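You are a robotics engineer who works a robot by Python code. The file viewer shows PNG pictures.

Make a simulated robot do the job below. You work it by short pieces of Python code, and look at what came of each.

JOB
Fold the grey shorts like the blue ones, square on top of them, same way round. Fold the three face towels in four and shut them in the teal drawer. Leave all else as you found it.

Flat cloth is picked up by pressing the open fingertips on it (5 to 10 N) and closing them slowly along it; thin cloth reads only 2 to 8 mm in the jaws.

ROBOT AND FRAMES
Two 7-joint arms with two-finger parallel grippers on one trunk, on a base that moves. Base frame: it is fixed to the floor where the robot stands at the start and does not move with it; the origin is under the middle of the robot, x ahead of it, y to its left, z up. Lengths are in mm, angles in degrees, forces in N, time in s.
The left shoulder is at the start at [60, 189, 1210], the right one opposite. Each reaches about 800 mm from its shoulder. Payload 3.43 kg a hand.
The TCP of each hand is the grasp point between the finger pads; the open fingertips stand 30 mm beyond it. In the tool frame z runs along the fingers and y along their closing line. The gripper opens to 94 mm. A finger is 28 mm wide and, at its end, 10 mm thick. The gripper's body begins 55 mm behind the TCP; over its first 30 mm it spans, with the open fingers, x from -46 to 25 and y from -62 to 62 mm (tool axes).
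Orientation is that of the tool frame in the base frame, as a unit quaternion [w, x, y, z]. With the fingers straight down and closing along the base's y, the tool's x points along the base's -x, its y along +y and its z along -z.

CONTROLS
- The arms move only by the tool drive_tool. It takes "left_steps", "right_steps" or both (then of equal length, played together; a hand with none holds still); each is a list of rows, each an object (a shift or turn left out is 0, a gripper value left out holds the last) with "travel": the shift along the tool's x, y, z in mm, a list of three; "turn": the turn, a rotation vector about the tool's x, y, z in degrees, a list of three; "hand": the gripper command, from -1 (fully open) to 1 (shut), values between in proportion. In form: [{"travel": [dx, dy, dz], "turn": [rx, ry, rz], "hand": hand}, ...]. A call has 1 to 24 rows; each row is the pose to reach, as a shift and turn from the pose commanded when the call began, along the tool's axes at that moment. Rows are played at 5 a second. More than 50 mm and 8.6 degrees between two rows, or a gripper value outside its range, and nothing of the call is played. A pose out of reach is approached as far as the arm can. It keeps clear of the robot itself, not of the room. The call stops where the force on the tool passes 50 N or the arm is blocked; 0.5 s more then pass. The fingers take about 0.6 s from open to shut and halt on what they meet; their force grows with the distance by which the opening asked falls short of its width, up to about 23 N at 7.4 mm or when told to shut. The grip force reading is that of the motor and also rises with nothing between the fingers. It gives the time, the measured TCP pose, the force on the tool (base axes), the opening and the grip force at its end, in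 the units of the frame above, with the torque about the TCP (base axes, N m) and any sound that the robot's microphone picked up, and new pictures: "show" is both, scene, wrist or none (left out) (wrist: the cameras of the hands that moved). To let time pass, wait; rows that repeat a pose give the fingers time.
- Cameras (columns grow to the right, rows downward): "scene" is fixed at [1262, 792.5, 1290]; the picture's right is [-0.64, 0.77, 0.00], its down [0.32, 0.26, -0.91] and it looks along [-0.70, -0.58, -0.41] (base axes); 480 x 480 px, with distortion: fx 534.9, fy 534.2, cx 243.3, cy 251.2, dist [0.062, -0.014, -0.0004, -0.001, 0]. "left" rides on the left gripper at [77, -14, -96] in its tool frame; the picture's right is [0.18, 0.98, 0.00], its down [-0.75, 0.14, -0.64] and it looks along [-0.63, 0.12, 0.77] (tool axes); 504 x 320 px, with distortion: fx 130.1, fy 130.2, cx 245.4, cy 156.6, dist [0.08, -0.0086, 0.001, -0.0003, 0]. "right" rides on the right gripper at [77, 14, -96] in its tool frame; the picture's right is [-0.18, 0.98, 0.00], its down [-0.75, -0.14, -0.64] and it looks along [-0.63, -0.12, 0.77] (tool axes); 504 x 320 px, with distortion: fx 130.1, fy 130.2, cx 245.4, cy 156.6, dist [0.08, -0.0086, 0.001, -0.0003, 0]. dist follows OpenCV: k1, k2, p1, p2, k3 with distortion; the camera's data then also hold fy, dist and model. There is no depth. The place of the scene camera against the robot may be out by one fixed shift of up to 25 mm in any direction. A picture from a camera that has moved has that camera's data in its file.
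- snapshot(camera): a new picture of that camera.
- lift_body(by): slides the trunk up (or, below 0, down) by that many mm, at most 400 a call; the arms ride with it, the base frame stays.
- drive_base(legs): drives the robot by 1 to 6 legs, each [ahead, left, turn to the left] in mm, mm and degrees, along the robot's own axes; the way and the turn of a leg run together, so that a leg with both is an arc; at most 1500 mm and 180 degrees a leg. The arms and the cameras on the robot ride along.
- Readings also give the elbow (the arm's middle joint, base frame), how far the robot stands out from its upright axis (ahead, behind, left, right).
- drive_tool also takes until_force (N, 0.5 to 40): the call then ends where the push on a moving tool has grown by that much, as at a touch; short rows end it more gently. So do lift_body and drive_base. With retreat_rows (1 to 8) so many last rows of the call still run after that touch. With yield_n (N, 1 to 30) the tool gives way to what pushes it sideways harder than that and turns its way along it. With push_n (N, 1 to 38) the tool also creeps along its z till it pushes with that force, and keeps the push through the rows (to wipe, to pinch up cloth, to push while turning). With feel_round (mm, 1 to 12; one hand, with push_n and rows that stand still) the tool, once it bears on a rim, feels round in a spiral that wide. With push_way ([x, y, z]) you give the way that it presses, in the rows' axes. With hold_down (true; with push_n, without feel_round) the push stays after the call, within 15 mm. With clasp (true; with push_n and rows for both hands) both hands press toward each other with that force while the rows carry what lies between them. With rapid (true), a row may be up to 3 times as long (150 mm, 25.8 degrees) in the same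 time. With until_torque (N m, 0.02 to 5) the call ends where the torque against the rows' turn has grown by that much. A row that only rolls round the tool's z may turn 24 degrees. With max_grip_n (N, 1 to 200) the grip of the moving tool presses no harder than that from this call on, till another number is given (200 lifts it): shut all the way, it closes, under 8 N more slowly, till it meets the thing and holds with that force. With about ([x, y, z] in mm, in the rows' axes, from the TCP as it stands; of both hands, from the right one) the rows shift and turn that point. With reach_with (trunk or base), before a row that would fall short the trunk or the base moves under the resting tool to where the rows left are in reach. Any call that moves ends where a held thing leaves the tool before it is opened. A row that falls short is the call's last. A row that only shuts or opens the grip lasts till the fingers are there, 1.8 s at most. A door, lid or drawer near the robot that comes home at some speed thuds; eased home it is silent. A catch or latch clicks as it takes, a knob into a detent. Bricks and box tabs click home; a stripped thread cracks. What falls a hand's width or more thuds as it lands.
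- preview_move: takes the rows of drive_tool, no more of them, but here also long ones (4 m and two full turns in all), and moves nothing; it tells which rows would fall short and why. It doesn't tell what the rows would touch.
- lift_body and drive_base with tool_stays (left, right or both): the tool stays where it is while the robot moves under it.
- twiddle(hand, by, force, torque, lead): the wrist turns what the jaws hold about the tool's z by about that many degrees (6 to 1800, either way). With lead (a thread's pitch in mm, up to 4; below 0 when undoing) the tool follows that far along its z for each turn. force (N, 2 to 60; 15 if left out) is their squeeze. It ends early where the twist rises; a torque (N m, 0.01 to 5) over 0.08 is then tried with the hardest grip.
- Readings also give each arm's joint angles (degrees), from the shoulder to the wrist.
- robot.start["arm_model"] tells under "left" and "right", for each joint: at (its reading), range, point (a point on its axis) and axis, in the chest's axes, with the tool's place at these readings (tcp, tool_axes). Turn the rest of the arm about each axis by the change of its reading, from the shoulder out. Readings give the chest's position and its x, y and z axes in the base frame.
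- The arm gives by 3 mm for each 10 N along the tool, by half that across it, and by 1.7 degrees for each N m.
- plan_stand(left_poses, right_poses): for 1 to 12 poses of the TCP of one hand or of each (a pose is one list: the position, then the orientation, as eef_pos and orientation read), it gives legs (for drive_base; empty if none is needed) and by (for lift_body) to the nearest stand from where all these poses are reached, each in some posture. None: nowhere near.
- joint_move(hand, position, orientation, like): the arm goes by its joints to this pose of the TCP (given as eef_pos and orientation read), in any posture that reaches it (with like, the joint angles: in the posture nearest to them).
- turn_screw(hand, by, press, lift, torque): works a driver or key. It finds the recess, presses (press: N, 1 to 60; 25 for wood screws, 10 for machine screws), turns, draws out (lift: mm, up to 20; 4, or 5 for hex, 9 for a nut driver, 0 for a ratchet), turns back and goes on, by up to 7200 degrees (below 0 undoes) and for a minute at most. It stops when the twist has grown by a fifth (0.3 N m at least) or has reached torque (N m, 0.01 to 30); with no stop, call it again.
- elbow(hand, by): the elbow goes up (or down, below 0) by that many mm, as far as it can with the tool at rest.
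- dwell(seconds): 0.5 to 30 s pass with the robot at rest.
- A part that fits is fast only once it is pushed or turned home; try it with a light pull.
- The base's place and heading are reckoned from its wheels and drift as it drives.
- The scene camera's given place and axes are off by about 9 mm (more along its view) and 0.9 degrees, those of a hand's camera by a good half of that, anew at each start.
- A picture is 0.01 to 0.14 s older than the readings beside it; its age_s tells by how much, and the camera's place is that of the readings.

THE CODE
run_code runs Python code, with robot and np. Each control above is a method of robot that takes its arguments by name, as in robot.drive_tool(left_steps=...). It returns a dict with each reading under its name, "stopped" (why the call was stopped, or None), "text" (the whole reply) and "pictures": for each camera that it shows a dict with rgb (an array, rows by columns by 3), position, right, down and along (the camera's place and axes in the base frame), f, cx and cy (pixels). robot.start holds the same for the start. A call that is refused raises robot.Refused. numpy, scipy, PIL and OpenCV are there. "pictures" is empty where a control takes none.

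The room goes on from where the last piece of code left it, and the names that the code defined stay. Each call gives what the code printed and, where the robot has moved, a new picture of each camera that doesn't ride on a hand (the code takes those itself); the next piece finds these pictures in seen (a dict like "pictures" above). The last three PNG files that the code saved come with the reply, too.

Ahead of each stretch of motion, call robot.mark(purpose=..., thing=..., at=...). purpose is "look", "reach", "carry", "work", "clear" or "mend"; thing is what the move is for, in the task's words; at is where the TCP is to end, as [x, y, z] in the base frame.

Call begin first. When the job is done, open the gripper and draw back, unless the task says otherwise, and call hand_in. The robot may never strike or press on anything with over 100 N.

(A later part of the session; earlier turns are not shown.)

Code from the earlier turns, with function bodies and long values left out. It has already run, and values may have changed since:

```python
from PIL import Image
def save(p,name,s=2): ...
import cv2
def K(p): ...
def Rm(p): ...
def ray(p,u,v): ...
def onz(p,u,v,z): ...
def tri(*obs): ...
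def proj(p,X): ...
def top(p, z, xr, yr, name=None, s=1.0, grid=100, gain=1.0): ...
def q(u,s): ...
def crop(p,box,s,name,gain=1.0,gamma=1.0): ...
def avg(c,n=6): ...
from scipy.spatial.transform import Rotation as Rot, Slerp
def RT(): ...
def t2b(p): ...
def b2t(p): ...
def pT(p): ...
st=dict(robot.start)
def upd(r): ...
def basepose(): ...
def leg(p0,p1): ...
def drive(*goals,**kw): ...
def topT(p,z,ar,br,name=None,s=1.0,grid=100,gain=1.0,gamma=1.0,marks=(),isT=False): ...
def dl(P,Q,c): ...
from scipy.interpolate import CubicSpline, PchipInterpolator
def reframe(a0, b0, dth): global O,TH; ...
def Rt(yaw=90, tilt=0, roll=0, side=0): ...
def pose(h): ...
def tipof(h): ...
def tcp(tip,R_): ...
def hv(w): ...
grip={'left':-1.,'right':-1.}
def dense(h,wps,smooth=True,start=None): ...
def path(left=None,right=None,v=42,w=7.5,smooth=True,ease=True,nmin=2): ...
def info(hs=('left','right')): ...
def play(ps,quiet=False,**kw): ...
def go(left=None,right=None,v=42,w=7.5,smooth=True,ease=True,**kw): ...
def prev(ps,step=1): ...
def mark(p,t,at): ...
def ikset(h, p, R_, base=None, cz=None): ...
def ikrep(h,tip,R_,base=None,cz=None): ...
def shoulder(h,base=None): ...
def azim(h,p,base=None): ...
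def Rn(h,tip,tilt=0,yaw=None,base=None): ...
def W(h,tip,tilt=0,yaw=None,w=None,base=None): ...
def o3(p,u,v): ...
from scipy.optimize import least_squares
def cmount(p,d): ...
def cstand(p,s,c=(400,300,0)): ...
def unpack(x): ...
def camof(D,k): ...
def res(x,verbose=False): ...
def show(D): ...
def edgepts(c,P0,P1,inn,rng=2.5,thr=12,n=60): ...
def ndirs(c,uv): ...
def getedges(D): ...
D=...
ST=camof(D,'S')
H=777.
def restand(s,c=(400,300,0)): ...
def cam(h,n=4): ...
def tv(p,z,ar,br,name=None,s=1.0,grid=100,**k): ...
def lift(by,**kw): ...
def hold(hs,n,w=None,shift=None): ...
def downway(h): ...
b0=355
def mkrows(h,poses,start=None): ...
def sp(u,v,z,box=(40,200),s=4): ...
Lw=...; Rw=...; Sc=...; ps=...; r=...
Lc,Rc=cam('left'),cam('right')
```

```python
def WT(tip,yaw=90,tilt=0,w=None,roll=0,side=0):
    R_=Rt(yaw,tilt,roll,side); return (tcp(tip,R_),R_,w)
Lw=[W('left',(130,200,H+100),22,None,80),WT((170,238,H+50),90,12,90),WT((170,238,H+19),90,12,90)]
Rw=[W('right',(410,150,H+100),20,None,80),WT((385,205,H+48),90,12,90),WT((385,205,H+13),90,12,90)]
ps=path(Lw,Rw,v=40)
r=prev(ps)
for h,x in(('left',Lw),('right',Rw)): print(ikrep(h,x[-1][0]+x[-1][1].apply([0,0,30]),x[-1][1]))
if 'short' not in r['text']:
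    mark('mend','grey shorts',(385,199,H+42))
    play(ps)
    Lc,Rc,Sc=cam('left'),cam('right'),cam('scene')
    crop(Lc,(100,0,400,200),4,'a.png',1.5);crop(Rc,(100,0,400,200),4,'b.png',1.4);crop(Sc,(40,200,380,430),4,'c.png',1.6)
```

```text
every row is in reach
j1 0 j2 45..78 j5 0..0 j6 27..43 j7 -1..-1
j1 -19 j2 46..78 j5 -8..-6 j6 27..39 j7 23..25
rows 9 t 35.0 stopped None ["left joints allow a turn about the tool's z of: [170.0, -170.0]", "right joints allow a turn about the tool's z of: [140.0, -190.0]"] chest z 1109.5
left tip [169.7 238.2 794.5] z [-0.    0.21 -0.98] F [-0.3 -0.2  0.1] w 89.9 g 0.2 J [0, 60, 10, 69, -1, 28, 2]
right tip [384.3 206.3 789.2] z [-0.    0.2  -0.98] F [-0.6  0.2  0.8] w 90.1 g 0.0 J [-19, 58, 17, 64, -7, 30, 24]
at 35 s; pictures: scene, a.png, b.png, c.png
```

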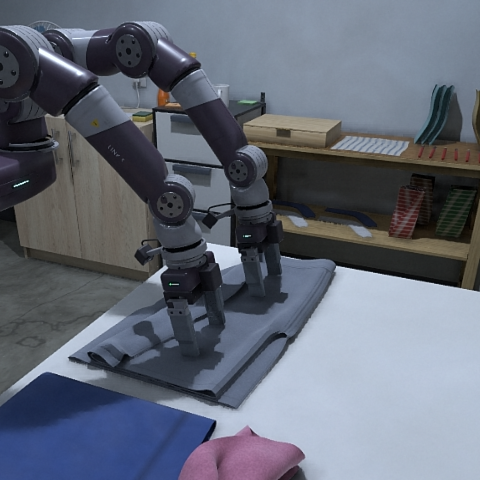

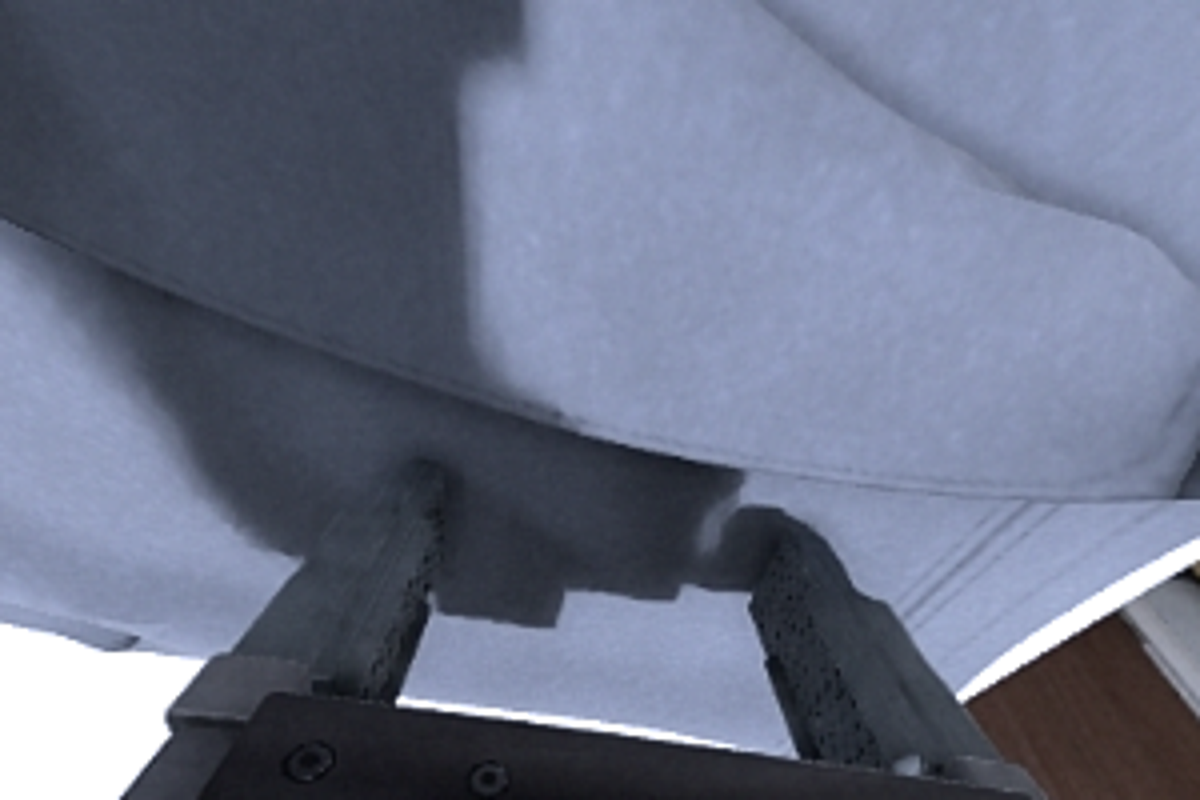

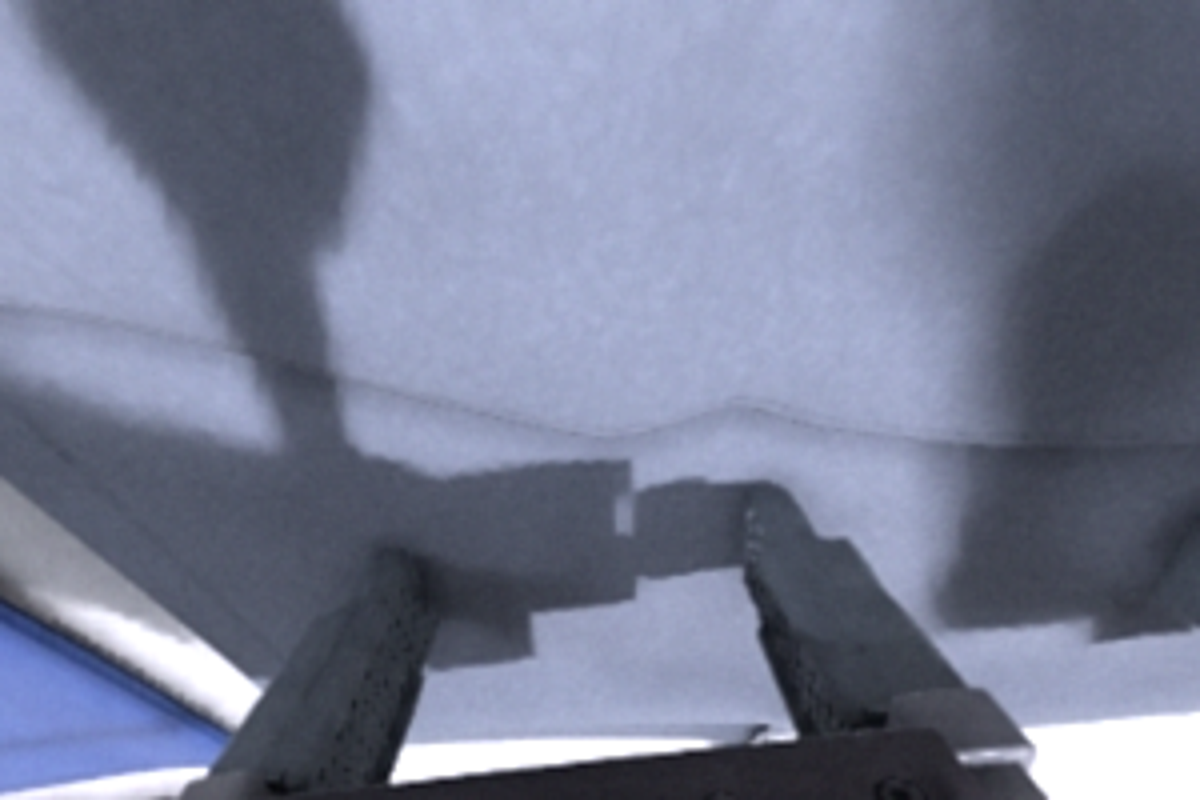

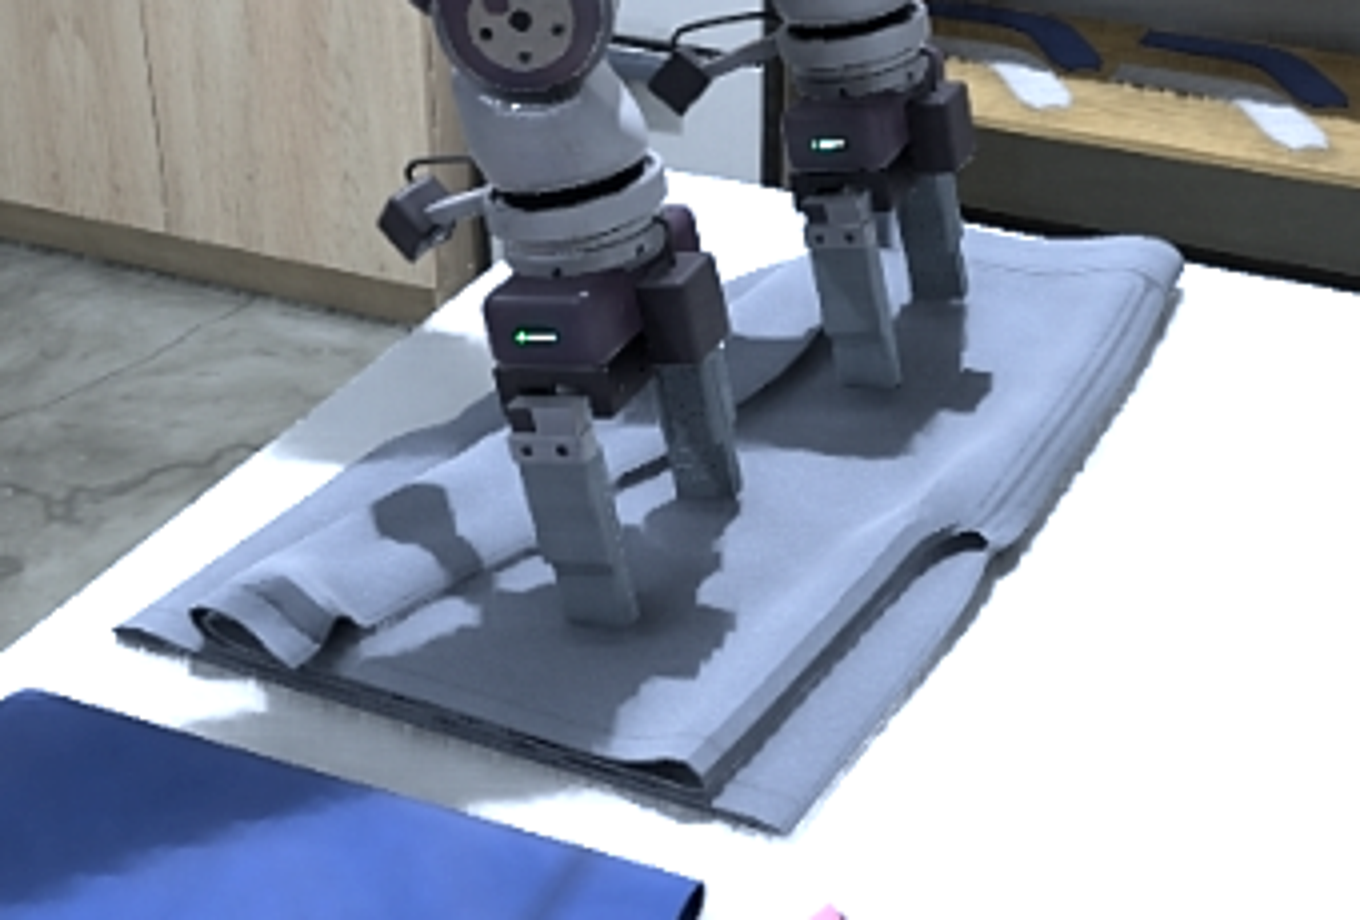

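```python
Lw=[WT((170,205,H+19),90,9),WT((170,150,H+24),90,3)]
Rw=[WT((385,155,H+13),90,8),WT((385,95,H+17),90,2)]
go(Lw,Rw,v=20)
Sc=cam('scene');crop(Sc,(40,200,380,430),4,'c.png',1.6)
```

```text
rows 7 t 36.7 stopped None ["left joints allow a turn about the tool's z of: [170.0, -170.0]", "right joints allow a turn about the tool's z of: [150.0, -190.0]"] chest z 1109.7
left tip [169.5 149.8 801.8] z [-0.    0.05 -1.  ] F [0.1 0.3 0.2] w 89.9 g 0.1 J [0, 49, 16, 84, 0, 29, 1]
right tip [384.3  94.6 794.2] z [ 0.    0.04 -1.  ] F [-0.4  0.4  0.3] w 90.1 g 0.0 J [-22, 44, 25, 82, -2, 27, 23]
at 37 s; pictures: scene, c.png
```

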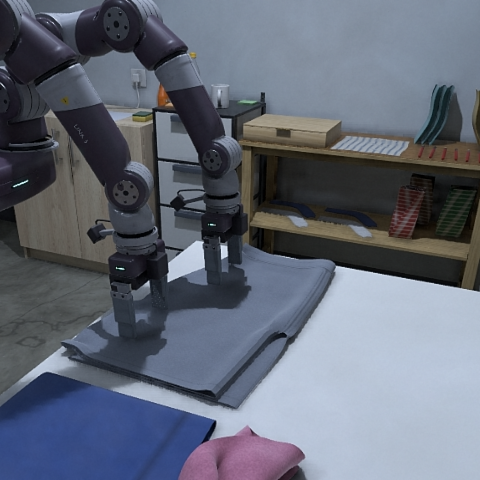

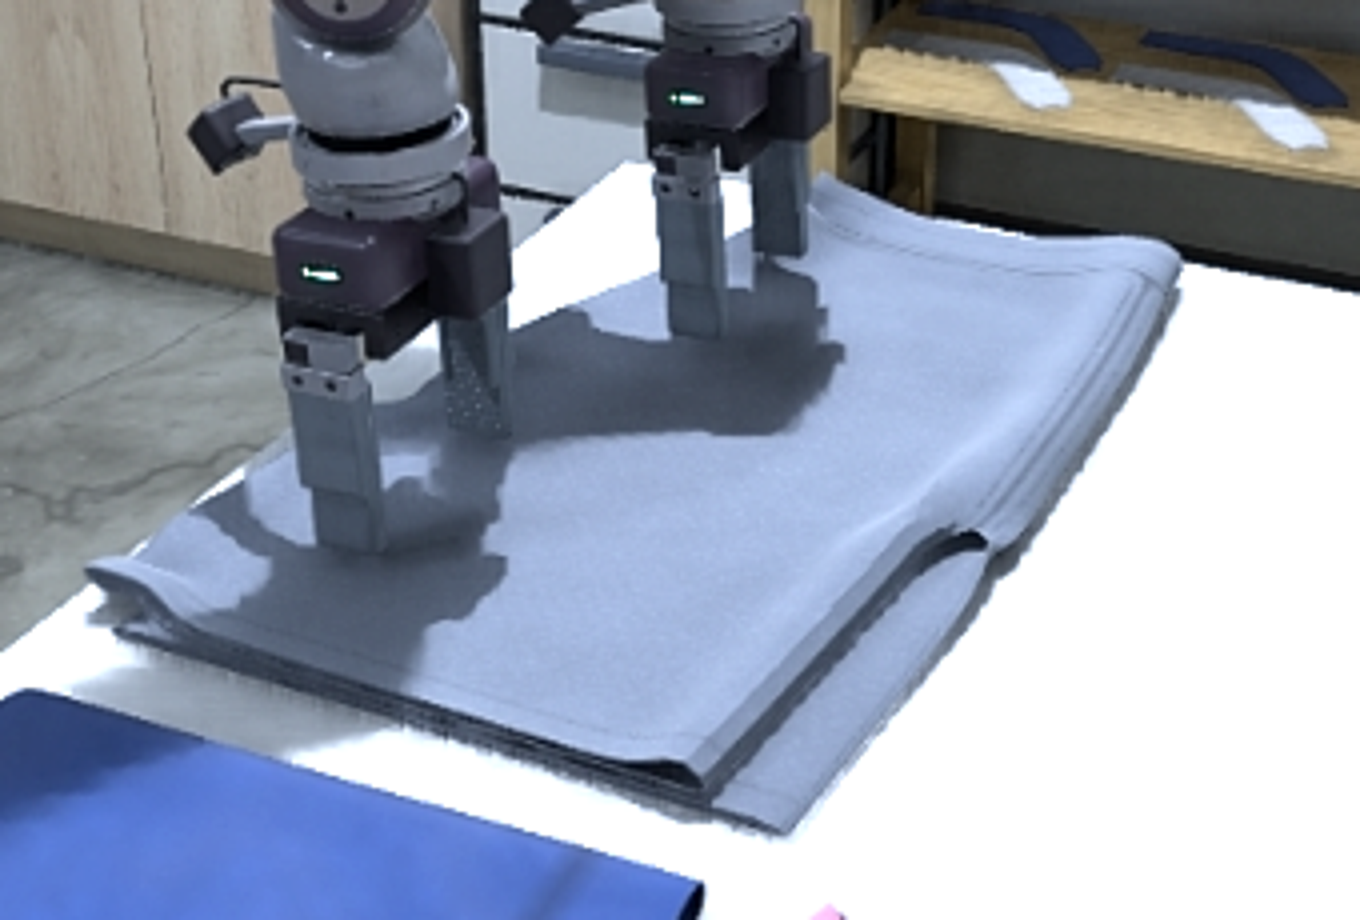

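```python
Lw=[WT((162,185,H+34),90,7),WT((152,238,H+32),90,13),WT((150,250,H+19),90,14)]
Rw=[WT((386,140,H+30),90,7),WT((390,205,H+27),90,13),WT((390,215,H+14),90,14)]
ps=path(Lw,Rw,v=32)
r=prev(ps)
if 'short' not in r['text']:
    mark('reach','grey shorts',(390,208,H+43))
    play(ps)
    Sa=cam('scene')
    mark('work','grey shorts',(310,208,H+38))
    ps={}
    for h in('left','right'):
        p,R_=pose(h); ps[h]=[(p+np.array([-d,0,0]),R_,None) for d in(0,0,0,0,5,14,26,40,54,66,75,80)]
    play(ps,push_n=5,push_way=downway('right'))
    Sc=cam('scene');crop(Sc,(40,200,380,430),4,'c.png',1.6);tv(Sc,H+8,(-150,650),(-50,450),'b.png',1.6,50,gain=1.4)
```

```text
every row is in reach
rows 5 t 38.7 stopped None ["left joints allow a turn about the tool's z of: [170.0, -170.0]", "right joints allow a turn about the tool's z of: [140.0, -190.0]"] chest z 1109.5
left tip [150.3 250.4 795.7] z [ 0.    0.24 -0.97] F [0.1 0.3 0.2] w 89.9 g 0.1 J [2, 61, 11, 67, 1, 27, -2]
right tip [389.9 214.9 790.4] z [-0.    0.24 -0.97] F [-1.   0.2  0.8] w 90.1 g 0.0 J [-18, 58, 18, 64, -9, 28, 25]
rows 12 t 41.6 stopped None ["left joints allow a turn about the tool's z of: [150.0, -180.0]", "right joints allow a turn about the tool's z of: [140.0, -200.0]"] chest z 1109.5
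left tip [ 69.8 250.5 789.8] z [ 0.    0.25 -0.97] F [ 2.  -0.3  4.6] w 89.9 g 0.0 J [11, 63, 10, 64, 5, 29, -15]
right tip [310.6 216.  786.1] z [ 0.    0.24 -0.97] F [0.9 0.4 4.6] w 90.2 g 1.2 J [-27, 66, 13, 54, -10, 36, 34]
at 42 s; pictures: scene, c.png, b.png
```

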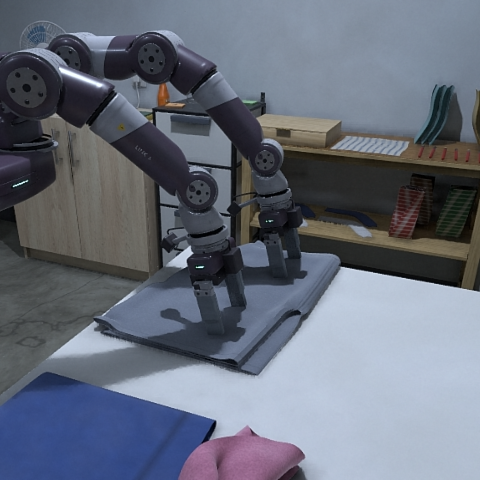

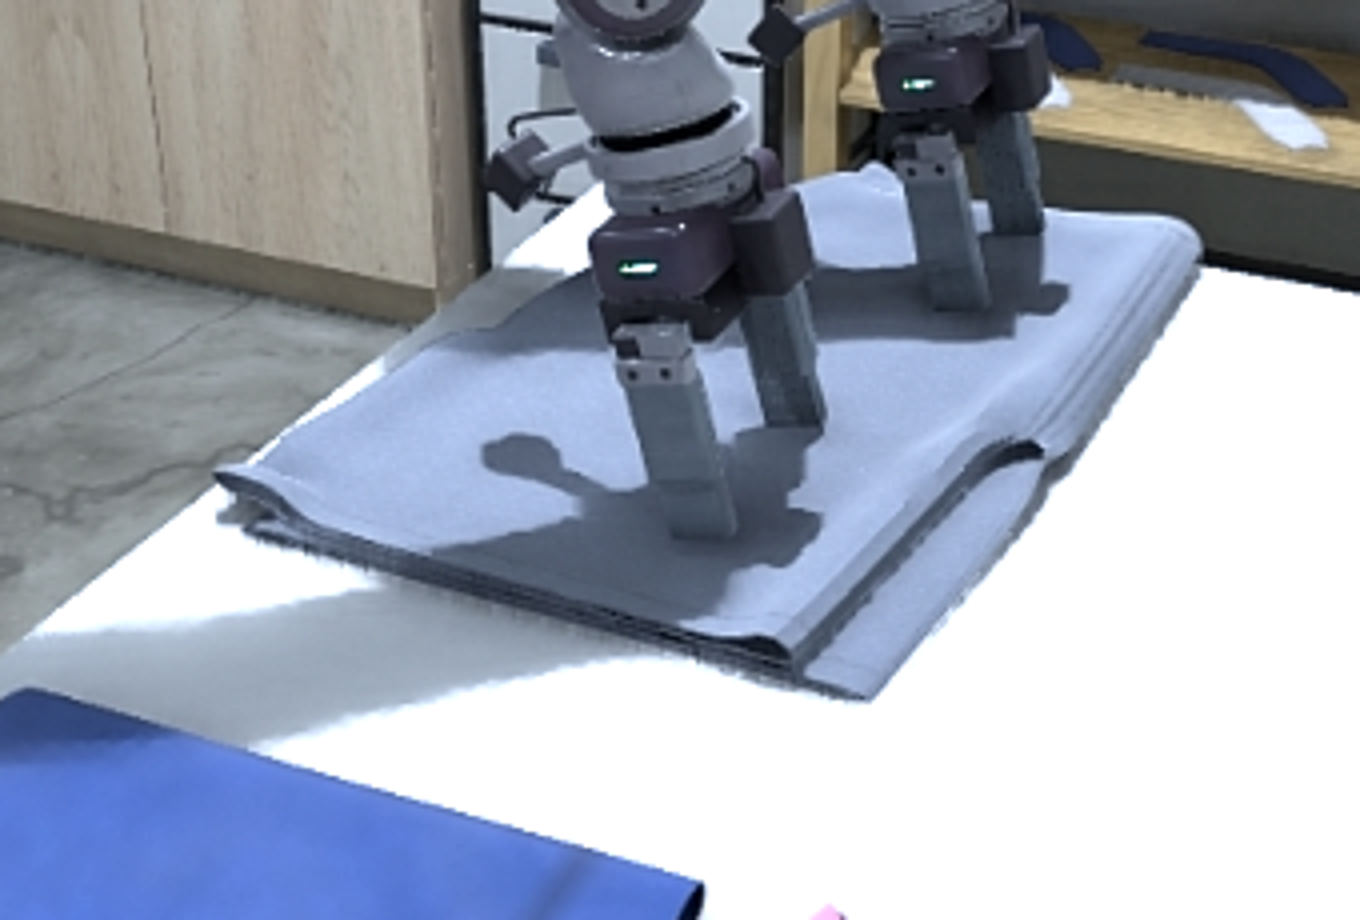

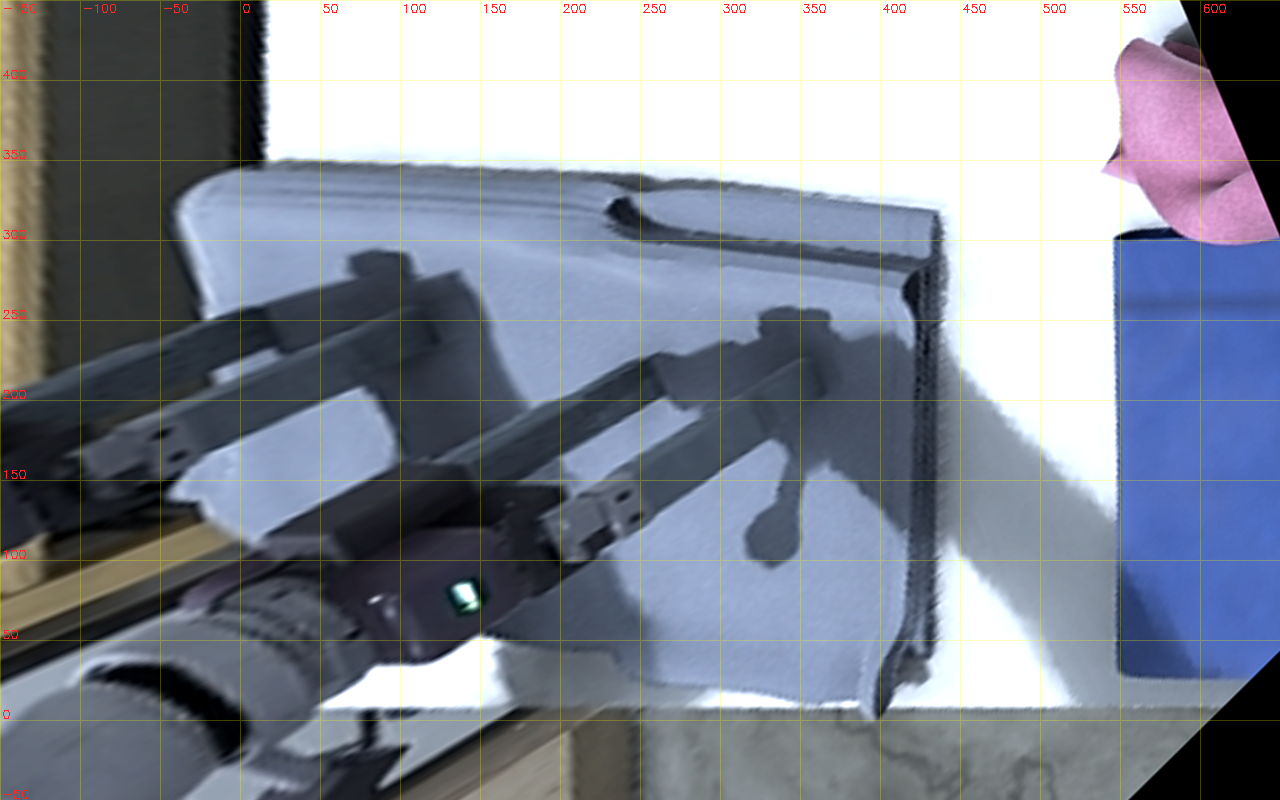

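```python
c1,c2,c3=camof(D,'L1'),camof(D,'L2'),camof(D,'L3')
print('shelf foot',onz(c1,q(1262,3),q(140,3),0),onz(c2,q(1342,3),q(183,3),0),'far foot',onz(c3,q(1020,3),q(378,3),0),'drawers foot',onz(c1,q(1296,3),q(92,3),0),onz(c2,q(1405,3),q(137,3),0))
print('door foot',onz(c3,q(815,3),q(302,3),0),onz(c3,q(960,3),q(372,3),0))
tv(c1,0,(-1500,500),(-1000,1000),'a.png',0.5,100,gain=1.6)
B=(-500,250,0)
for cz in(1110,1210,1300):
    print(cz,ikrep('left',(-8,315,H+3),Rt(0,88,-90),B,cz),'|',ikrep('right',(-8,185,H+3),Rt(0,88,90),B,cz))
print(Rt(0,90,-90).as_matrix().round(2),Rt(0,90,90).as_matrix().round(2))
```

```text
shelf foot [-1065.30252432  -282.56922099     0.        ] [-1058.7716333   -274.26495599     0.        ] far foot [-1073.82836461   665.38054568     0.        ] drawers foot [-1055.1606864   -347.77718529     0.        ] [-1049.07858379  -349.49795442     0.        ]
door foot [-313.14032857  730.6106105     0.        ] [-885.16802649  729.83015767    0.        ]
1110 j6 86..109 too large | j6 86..109 too large
1210 j6 90..103 too large | j6 90..103 too large
1300 j6 85..91 too large | j6 85..91 too large
[[ 0.  0.  1.]
 [-1.  0.  0.]
 [-0. -1.  0.]] [[ 0. -0.  1.]
 [ 1.  0.  0.]
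 [-0.  1.  0.]]
at 42 s; pictures: a.png
```

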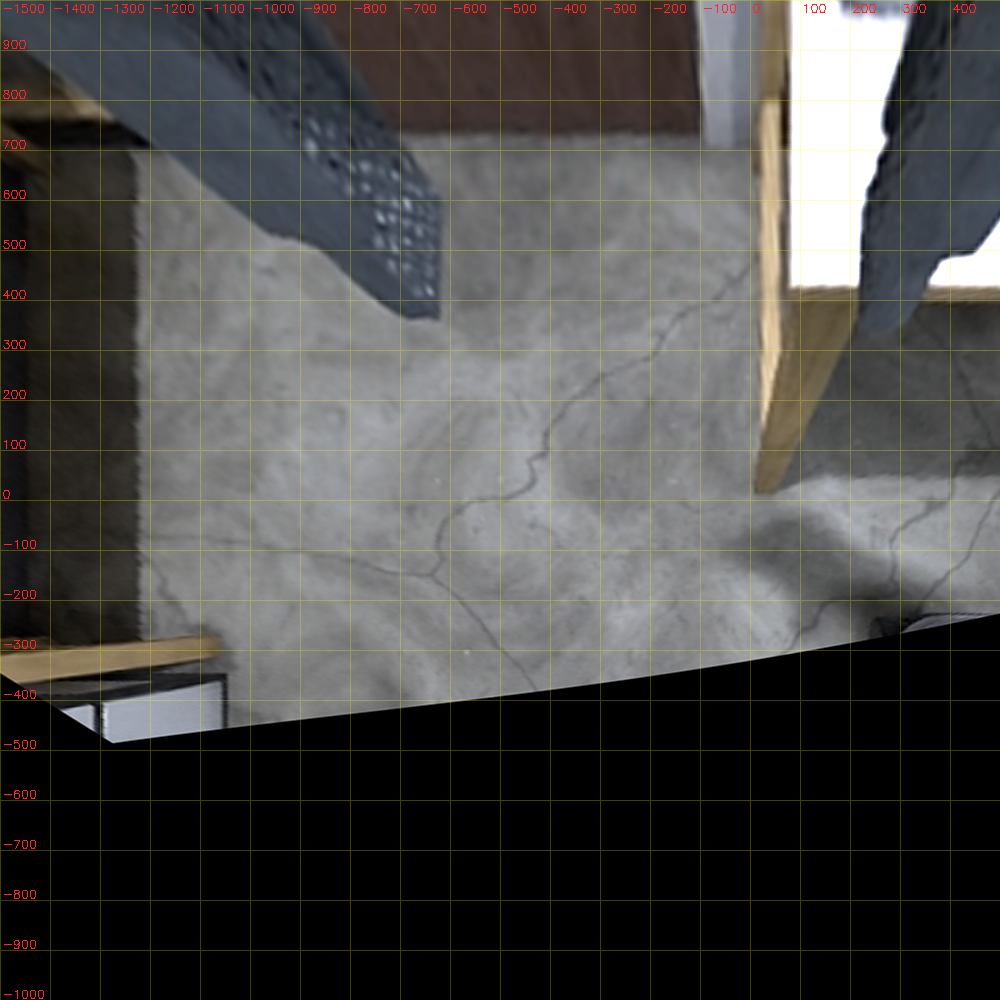

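```python
def ikrep(h,tip,R_,base=None,cz=None):
    o=ikset(h,tcp(tip,R_),R_,base,cz)
    if len(o)==0: return 'out of reach'
    f=np.abs(o[:,4])>90; o[f,5]*=-1; o[f,4]=(o[f,4]+360)%360-180; o[f,6]=(o[f,6]+360)%360-180
    ok=o[(o[:,5]<55)&(o[:,5]>-115)]
    if len(ok)==0: return 'j6 %.0f..%.0f too large'%(o[:,5].min(),o[:,5].max())
    return 'j1 %.0f j2 %.0f..%.0f j5 %.0f..%.0f j6 %.0f..%.0f j7 %.0f..%.0f'%(ok[0,0],ok[:,1].min(),ok[:,1].max(),ok[:,4].min(),ok[:,4].max(),ok[:,5].min(),ok[:,5].max(),ok[:,6].min(),ok[:,6].max())
def rb(ahead,left,z,base=None):
    b=basepose() if base is None else base
    return Rot.from_euler('z',b[2],degrees=True).apply([ahead,left,0])+[b[0],b[1],z]
hd=basepose()[2]
def WN(h,tip,tilt,roll,w=None):
    R_=Rt(azim(h,tip),tilt,roll); return (tcp(tip,R_),R_,w)
Lw=[WT(tipof('left')+[0,-4,35],90,15),WN('left',rb(560,170,H+130),42,45,80),WT(rb(510,68,H+135),hd-6,80,70,90)]
Rw=[WT(tipof('right')+[0,-4,35],90,15),WN('right',rb(550,-45,H+130),42,-45,80),WT(rb(510,-68,H+135),hd+6,80,70,-90)]
ps=path(Lw,Rw,v=42)
r=prev(ps)
if 'short' not in r['text']:
    mark('clear','grey shorts',rb(480,-68,H+140))
    play(ps)
    print(st['stands out'])
```

```text
right hand would fall short: row 18, 19 (row 18: joint 3, 6 at its end (1 is at the shoulder); short by 10.0 mm and 7.0 degrees; another posture of the arm reaches the last pose; with reach_with the robot looks for a place from which the rows are in reach)
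at 42 s; pictures: scene
```

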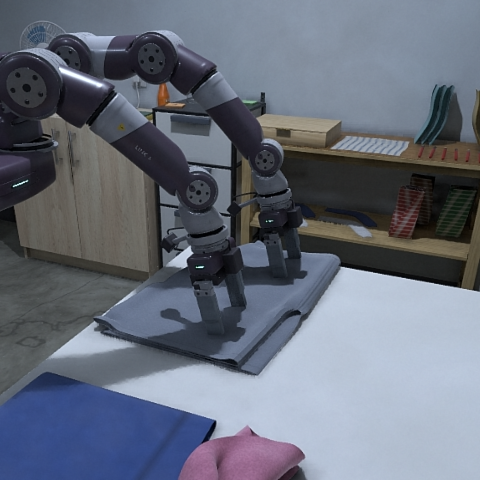

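```python
def natpar(h,tip,R_,base=None):
    e=(Rot.from_euler('z',azim(h,tip,base),degrees=True).inv()*R_*Rot.from_euler('y',0)).as_matrix()
    z=e[:,2]; side=np.degrees(np.arcsin(np.clip(z[1],-1,1))); tilt=np.degrees(np.arctan2(z[0],-z[2]))
    R0=Rnat(h,tip,tilt,side,0,base); roll=(R0.inv()*R_).as_rotvec(degrees=True)[2]
    return tilt,side,roll
def Rnat(h,tip,tilt,side,roll,base=None):
    return Rot.from_euler('z',azim(h,tip,base),degrees=True)*Rot.from_euler('y',180-tilt,degrees=True)*Rot.from_euler('x',-side,degrees=True)*Rot.from_euler('z',roll,degrees=True)
def N(h,tip,R_,w=None): return (tip,)+natpar(h,tip,R_)+(w,)
def nat(h,wps,k=12):
    p,R_=pose(h); t0=tipof(h); rows=[np.r_[t0,natpar(h,t0,R_),(1-grip[h])*47]]
    for tip,tilt,side,roll,w in wps:
        roll=roll+360*round((rows[-1][5]-roll)/360) if abs(roll-rows[-1][5])>270 else roll
        rows.append(np.r_[tip,tilt,side,roll,rows[-1][6] if w is None else w])
    rows=np.array(rows,float); return rows
def npath(left=None,right=None,v=42,w=7.5,**kw):
    A={h:nat(h,x) for h,x in(('left',left),('right',right)) if x is not None}
    m=len(next(iter(A.values())))-1; seg=np.full(m,1e-3)
    for a in A.values():
        d=np.diff(a,axis=0); seg=np.maximum(seg,np.maximum(np.linalg.norm(d[:,:3],axis=1)/v,np.linalg.norm(d[:,3:6],axis=1)/w))
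    t=np.r_[0,np.cumsum(seg)]; u=np.linspace(0,t[-1],61)[1:]; out={}
    for h,a in A.items():
        X=PchipInterpolator(t,a)(u); out[h]=[]
        for x in X:
            R_=Rnat(h,x[:3],*x[3:6]); out[h].append((tcp(x[:3],R_),R_,x[6]))
    return path(out.get('left'),out.get('right'),v,w,smooth=False,**kw)
def safe(ps,purpose=None,thing=None,**kw):
    args={}
    for h,x in ps.items():
        ii=np.unique(np.linspace(0,len(x)-1,min(len(x),24)).round().astype(int)); args[h+'_steps']=mkrows(h,[x[i] for i in ii])
    t=robot.preview_move(**args)['text']
    if 'every row is in reach' not in t: print(t); raise RuntimeError('not in reach')
    if purpose: mark(purpose,thing,ps['right' if 'right' in ps else 'left'][-1][0])
    return play(ps,**kw)
print(natpar('left',tipof('left'),pose('left')[1]),natpar('right',tipof('right'),pose('right')[1]))
Lw=[(tipof('left')+[2,-8,45],17,0,0,None),(rb(560,170,H+130),50,0,40,80),N('left',rb(510,68,H+135),Rt(hd-6,80,90),70)]
Rw=[(tipof('right')+[2,-8,45],17,0,5,None),(rb(550,-40,H+130),50,0,-40,80),N('right',rb(510,-68,H+135),Rt(hd+6,80,-90),70)]
print(Lw[-1],Rw[-1])
safe(npath(Lw,Rw),'clear','grey shorts'); print(st['stands out'])
```

```text
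(np.float64(13.977649772551406), np.float64(-2.4257272290497673), np.float64(9.15065168987915)) (np.float64(12.737197229252256), np.float64(-5.512271918823361), np.float64(22.620415006414117))
(array([291.76760512, 136.99638341, 912.        ]), np.float64(79.87653064126295), np.float64(8.911600534195655), np.float64(88.41564740583257), 70) (array([427.75099118, 134.8706561 , 912.        ]), np.float64(79.87653064126293), np.float64(-8.911600534195658), np.float64(-88.41564740583257), 70)
rows 21 t 46.5 stopped None ["left joints allow a turn about the tool's z of: [80.0, -260.0]", "right joints allow a turn about the tool's z of: [260.0, -80.0]"] chest z 1109.6
left tip [292.6 135.8 910.4] z [ 0.12  0.98 -0.18] F [-0.1  0.2  0.1] w 70.9 g 0.0 J [-24, 32, 52, 104, 17, -88, -88]
right tip [427.6 133.4 909.9] z [-0.08  0.98 -0.17] F [-2.5 -1.2  1.5] w 71.1 g 0.0 J [-24, 28, 60, 99, 18, -86, -88]
[520.0, 250.0, 280.0, 280.0]
at 46 s; pictures: scene
```

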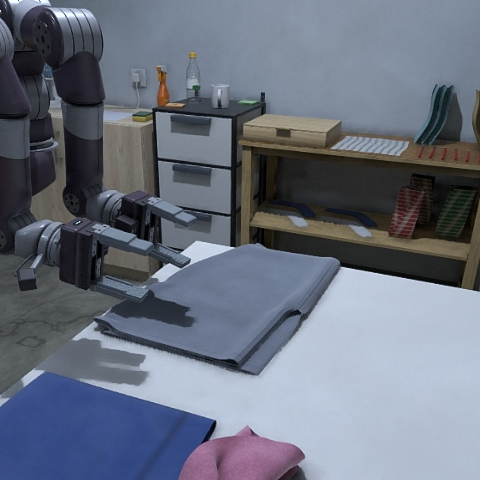

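```python
mark('reach','grey shorts',(-120,182,H+140))
r=drive((-610,250,0)); print(r['text'][-60:]); info()
Lc,Rc=cam('left'),cam('right')
save(Lc,'a.png',2);save(Rc,'b.png',2)
```

```text
legs [[-274.5 1240.8  -89.1]] stopped None base [-643.8  253.     2.6]
6, 0.9462, -0.0004], [0.0008, 0.0007, 1.0]]
cut short: leg 1
left tip [-137.   348.9  910.1] z [ 0.98 -0.06 -0.18] F [-0.   0.2 -0.1] w 70.9 g 0.0 J [-24, 32, 52, 104, 17, -88, -88]
right tip [-130.8  213.   909.5] z [ 0.97  0.14 -0.18] F [-1.6  2.4  1.5] w 71.1 g 0.0 J [-24, 28, 59, 99, 18, -86, -88]
at 53 s; pictures: scene, a.png, b.png
```

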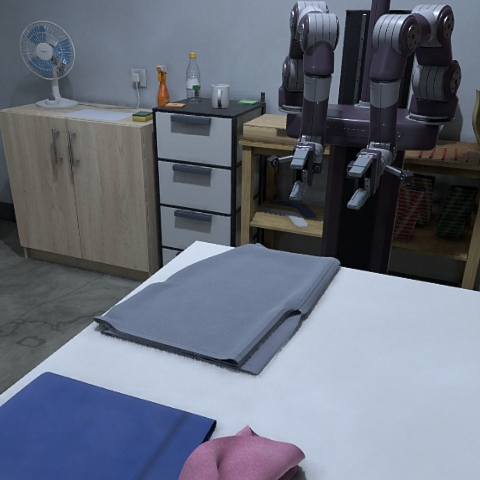

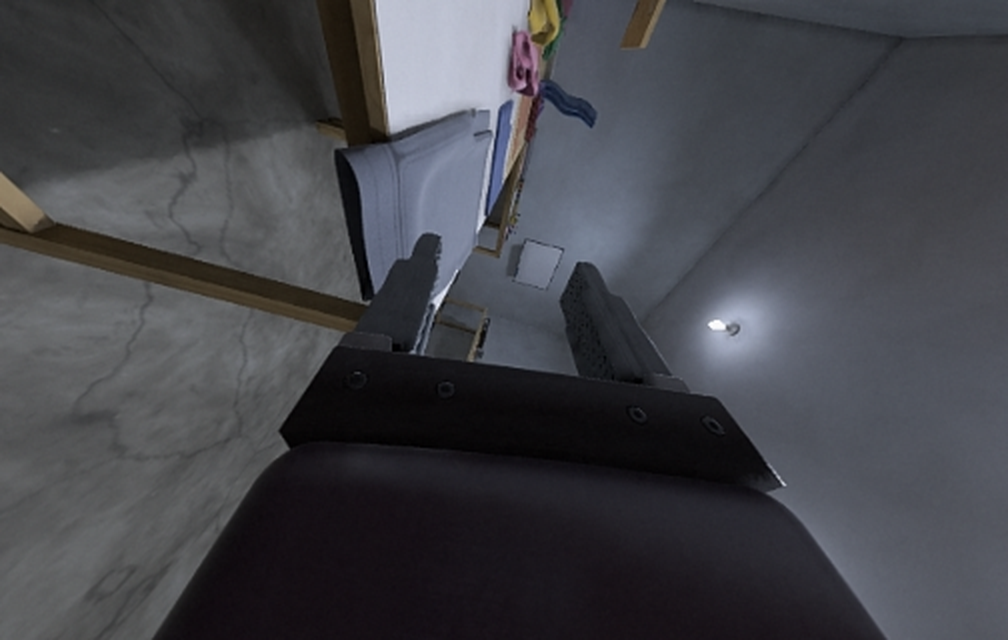

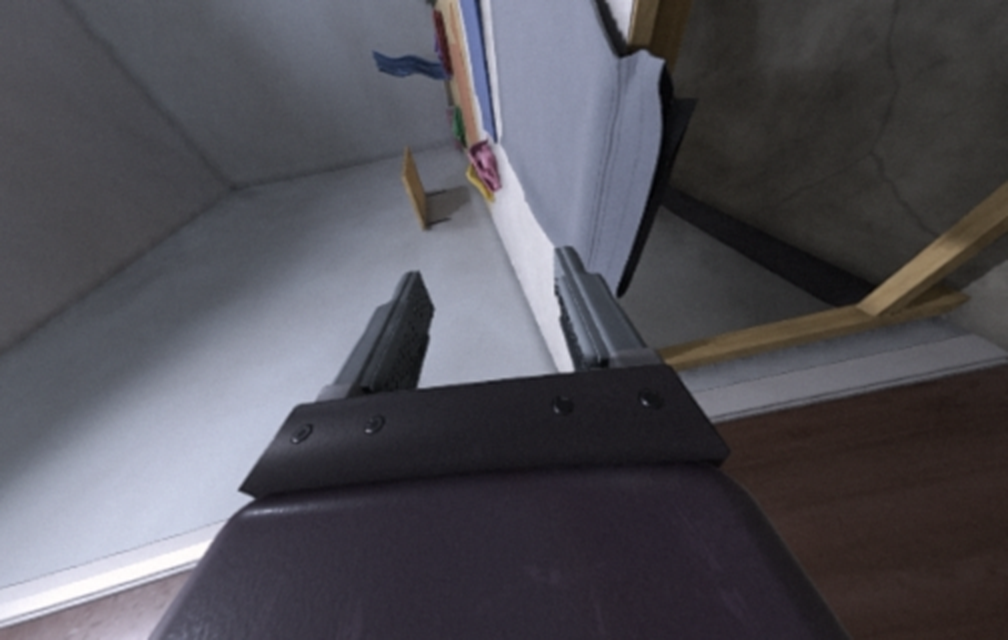

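```python
LT,WT_=963.,703.
def overlay(p,name,box=None,s=3,gain=1.4,pts=(),lines=None,gamma=0.85):
    a=np.asarray(p['rgb']).astype(float); a=(np.clip(a*gain/255,0,1)**gamma*255).astype(np.uint8)
    box=box or (0,0,a.shape[1],a.shape[0]); im=cv2.resize(a[box[1]:box[3],box[0]:box[2]],None,fx=s,fy=s,interpolation=cv2.INTER_CUBIC)
    def px(X): return (proj(p,X)+0.5-np.array(box[:2]))*s
    if lines is None: lines=[((0,0,H),(LT,0,H)),((0,0,H),(0,WT_,H)),((LT,0,H),(LT,WT_,H)),((0,WT_,H),(LT,WT_,H))]
    for P,Q in lines:
        for u in px(np.linspace(P,Q,120)):
            if 0<=u[0]<im.shape[1] and 0<=u[1]<im.shape[0]: cv2.circle(im,(int(u[0]),int(u[1])),1,(0,255,0),-1)
    for X in pts:
        u=px(np.array(X,float))
        if abs(u).max()<5000: cv2.drawMarker(im,(int(u[0]),int(u[1])),(255,0,0),cv2.MARKER_CROSS,12,1)
    Image.fromarray(im).save(name)
def ftips(h):
    p,R_=pose(h); w=st[h+'_gripper_width']/2+3
    return [p+R_.apply([x,y,30]) for x in(-14,14) for y in(-w,w)]
Sc=cam('scene')
BL=[D['p'][k] for k in('bFL','bNL','bNR','bH1','bH2')]
overlay(Lc,'a.png',(120,0,320,200),5,pts=BL+ftips('left'));overlay(Rc,'b.png',(180,0,380,200),5,pts=BL+ftips('right'))
overlay(Sc,'c.png',(230,120,430,320),5,pts=ftips('left')+ftips('right'))
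```

```text
at 53 s; pictures: a.png, b.png, c.png
```

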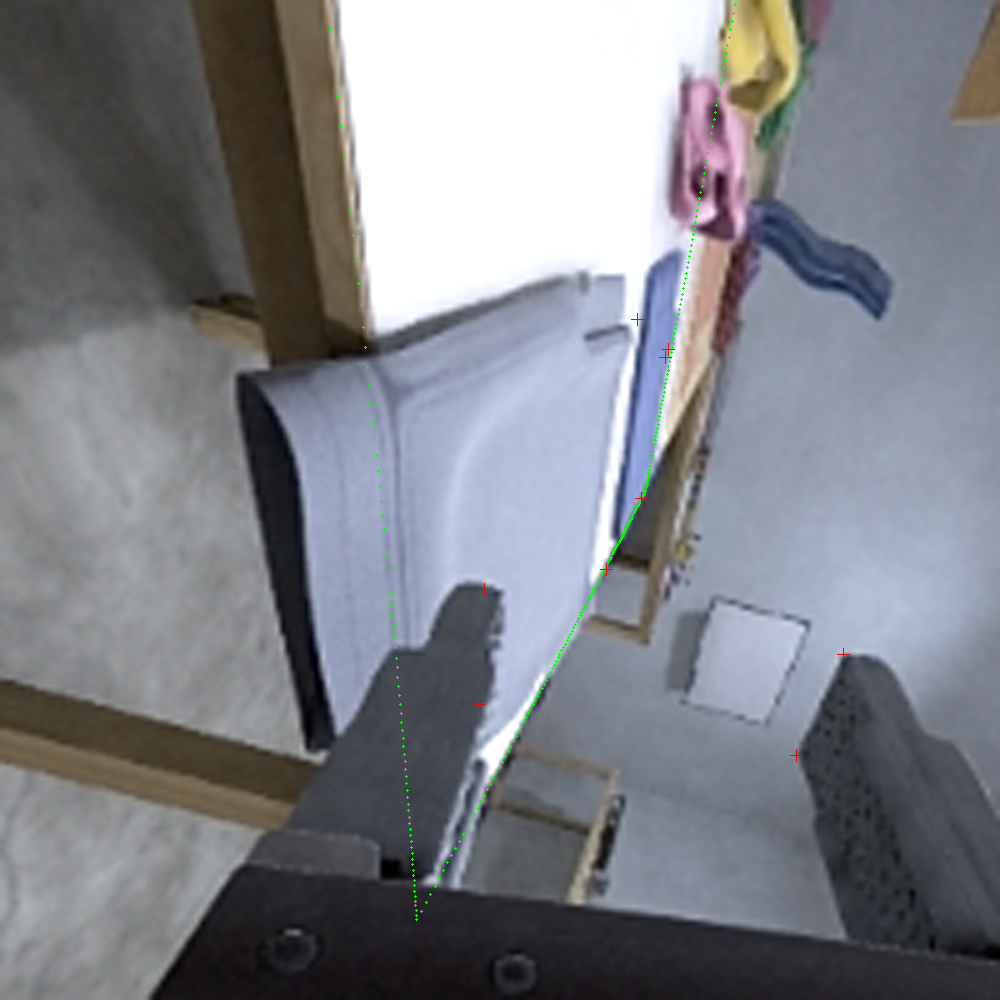

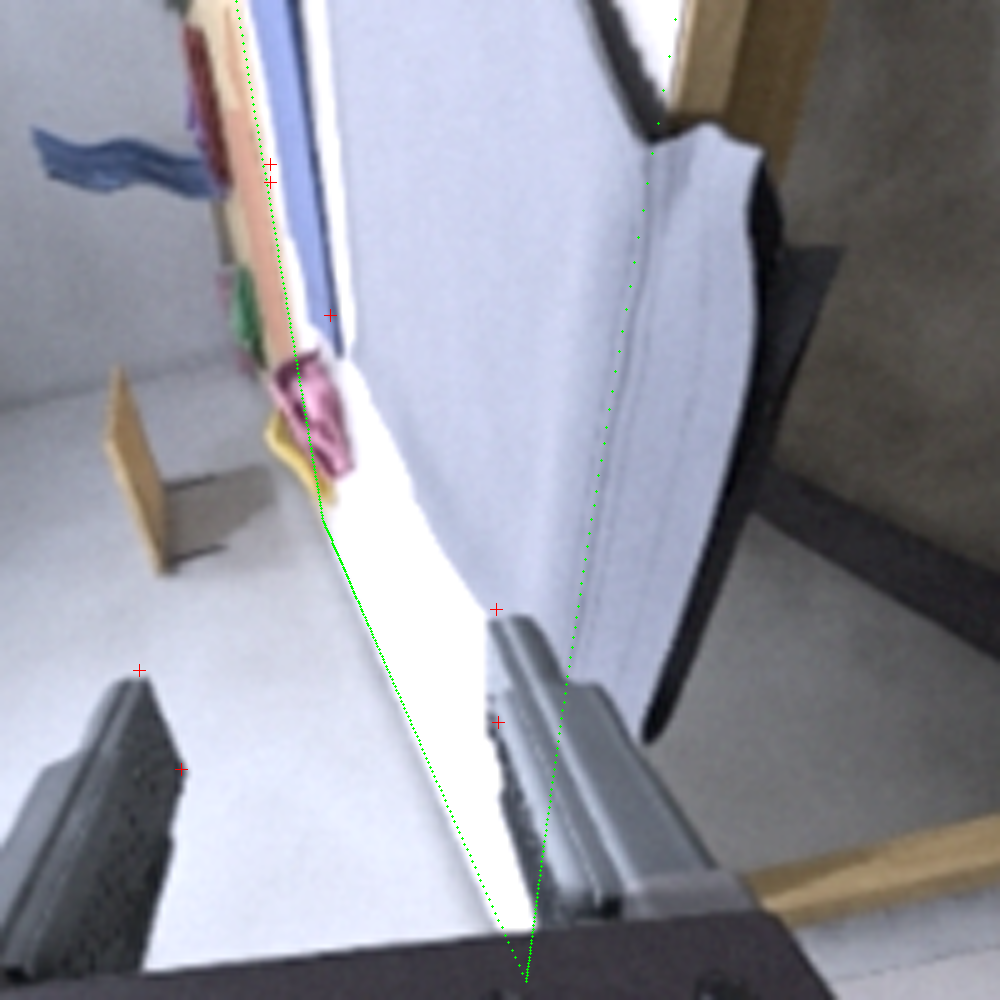

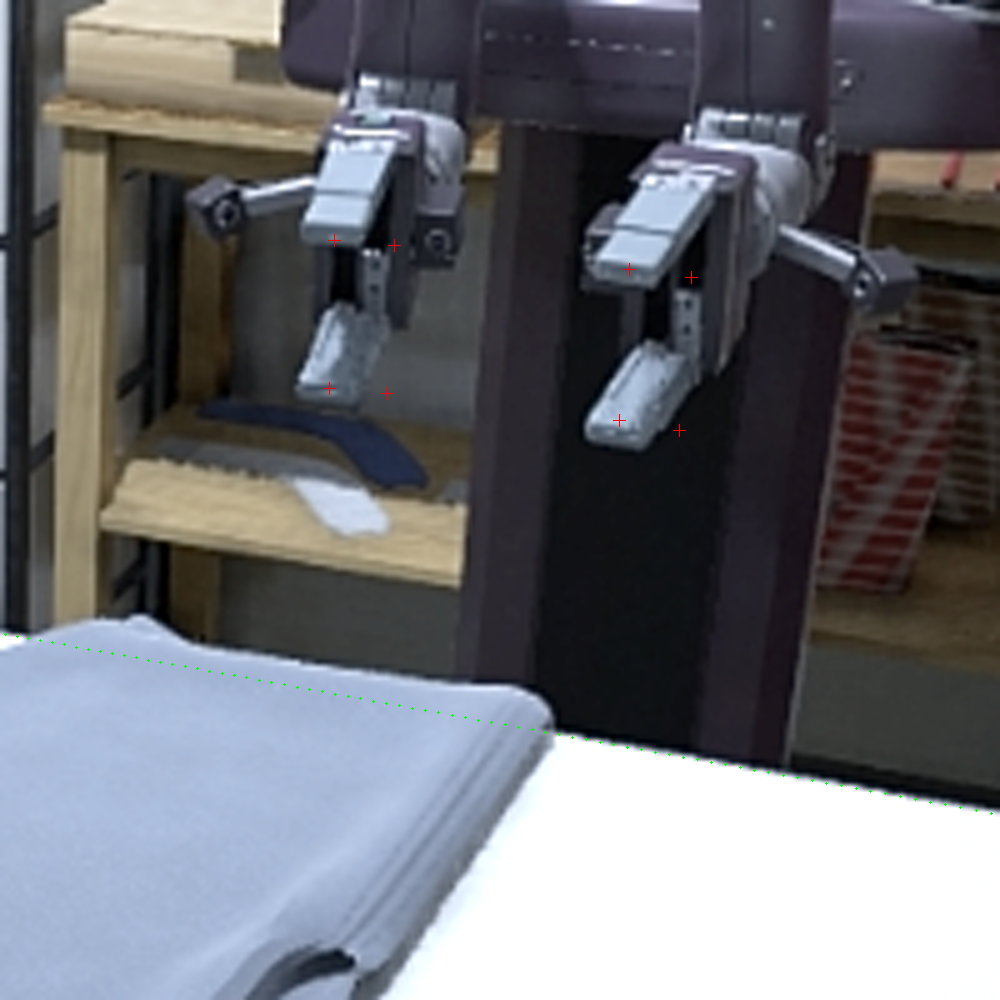

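```python
def uvb(u,v,box,s): return (q(u,s)+box[0],q(v,s)+box[1])
def reloc(pts=(),lines=(),scene=(),apply=True,prior=(40,40,4)):
    bp=basepose(); c=np.array([bp[0],bp[1],0.])
    def f(s):
        r=list(s/np.array(prior))
        for p,uv,X in pts: r+=list((proj(cstand(p,s,c),np.array(X,float))-uv)/1.0)
        for p,uv,P,Q in lines:
            cc=cstand(p,s,c); n=np.cross(np.array(P)-cc['position'],np.array(Q)-cc['position']); n/=np.linalg.norm(n)
            uv=np.atleast_2d(uv); r+=list((ndirs(cc,uv)@Rm(cc))@n*cc['f']/0.7*np.sqrt(min(1,3/len(uv))))
        for uv,X in scene:
            Y=Rot.from_euler('z',s[2],degrees=True).apply(np.array(X)-c)+c+[s[0],s[1],0]; r+=list((proj(ST,Y)-uv)/1.5)
        return np.array(r)
    so=least_squares(f,np.zeros(3),loss='soft_l1'); print('reloc',so.x.round(2),'rms',np.sqrt(np.mean(so.fun**2)).round(2),'max',np.abs(so.fun).max().round(1))
    if apply: restand(so.x,c); print('base',basepose().round(1))
    return so.x,c
bl,br,bs=(120,0),(180,0),(230,120)
def fc(h,sg):
    p,R_=pose(h); return p+R_.apply([0,sg*(st[h+'_gripper_width']/2+4),30])
E_left=((0,0,H),(0,WT_,H)); E_front=((0,0,H),(LT,0,H)); E_right=((LT,0,H),(LT,WT_,H)); E_back=((0,WT_,H),(LT,WT_,H))
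s_,c_=reloc(pts=[(Lc,uvb(648,266,bl,5),D['p']['bFL']),(Rc,uvb(344,357,br,5),D['p']['bFL']),(Lc,uvb(614,538,bl,5),D['p']['bNL'])],
  lines=[(Lc,np.array([uvb(338,5,bl,5),uvb(370,335,bl,5)]),*E_left),(Rc,np.array([uvb(687,5,br,5),uvb(672,100,br,5)]),*E_left)],
  scene=[(uvb(328,238,bs,5),fc('right',-1)),(uvb(325,393,bs,5),fc('right',1)),(uvb(622,272,bs,5),fc('left',1)),(uvb(614,440,bs,5),fc('left',-1))])
Lc,Rc=cstand(Lc,s_,c_),cstand(Rc,s_,c_)
print('fold end, lower',tri((Lc,*uvb(240,375,bl,5)),(Rc,*uvb(650,742,br,5))))
print('lower leg waist corner',tri((Lc,*uvb(310,750,bl,5)),(Rc,*uvb(842,248,br,5))))
print('upper leg waist corner',tri((Lc,*uvb(335,740,bl,5)),(Rc,*uvb(765,150,br,5))))
info()
```

```text
reloc [ 3.04 -0.92 -1.73] rms 1.44 max 4.2
base [-640.8  252.1    0.9]
fold end, lower (array([-43.3, 337.6, 760.5]), [1.2, 1.2])
lower leg waist corner (array([-35.1, 164.9, 741.7]), [3.7, 3.7])
upper leg waist corner (array([ -2.5, 145.7, 741.1]), [2.5, 2.5])
left tip [-131.4  332.6  910.1] z [ 0.98 -0.09 -0.18] F [-0.   0.2 -0.1] w 70.9 g 0.0 J [-24, 32, 52, 104, 17, -88, -88]
right tip [-129.2  196.6  909.5] z [ 0.98  0.12 -0.18] F [-1.5  2.5  1.5] w 71.1 g 0.0 J [-24, 28, 59, 99, 18, -86, -88]
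at 53 s; pictures: none, as the robot has not moved
```

```python
Lw=[WT((-118,322,H+60),-6,85,94,90),WT((-85,320,H-3),-6,90,94,90)]
Rw=[WT((-118,186,H+60),6,85,94,-90),WT((-85,184,H-3),6,90,94,-90)]
safe(path(Lw,Rw),'reach','grey shorts')
Lc,Rc=cam('left'),cam('right')
overlay(Lc,'a.png',(150,20,350,190),5,pts=BL,gain=1.8);overlay(Rc,'b.png',(150,20,350,190),5,pts=BL,gain=1.8)
```

```text
rows 5 t 55.0 stopped None ["left joints allow a turn about the tool's z of: [80.0, -260.0]", "right joints allow a turn about the tool's z of: [260.0, -80.0]"] chest z 1109.5
left tip [-84.2 319.5 773.9] z [ 0.99 -0.1   0.  ] F [0.2 0.4 0.5] w 93.9 g 0.0 J [-22, 73, 47, 65, 15, -94, -89]
right tip [-84.  184.4 773.8] z [ 0.99  0.11 -0.  ] F [-1.6  2.6  1.1] w 94.0 g 0.0 J [-19, 70, 55, 60, 14, -94, -89]
at 55 s; pictures: scene, a.png, b.png
```

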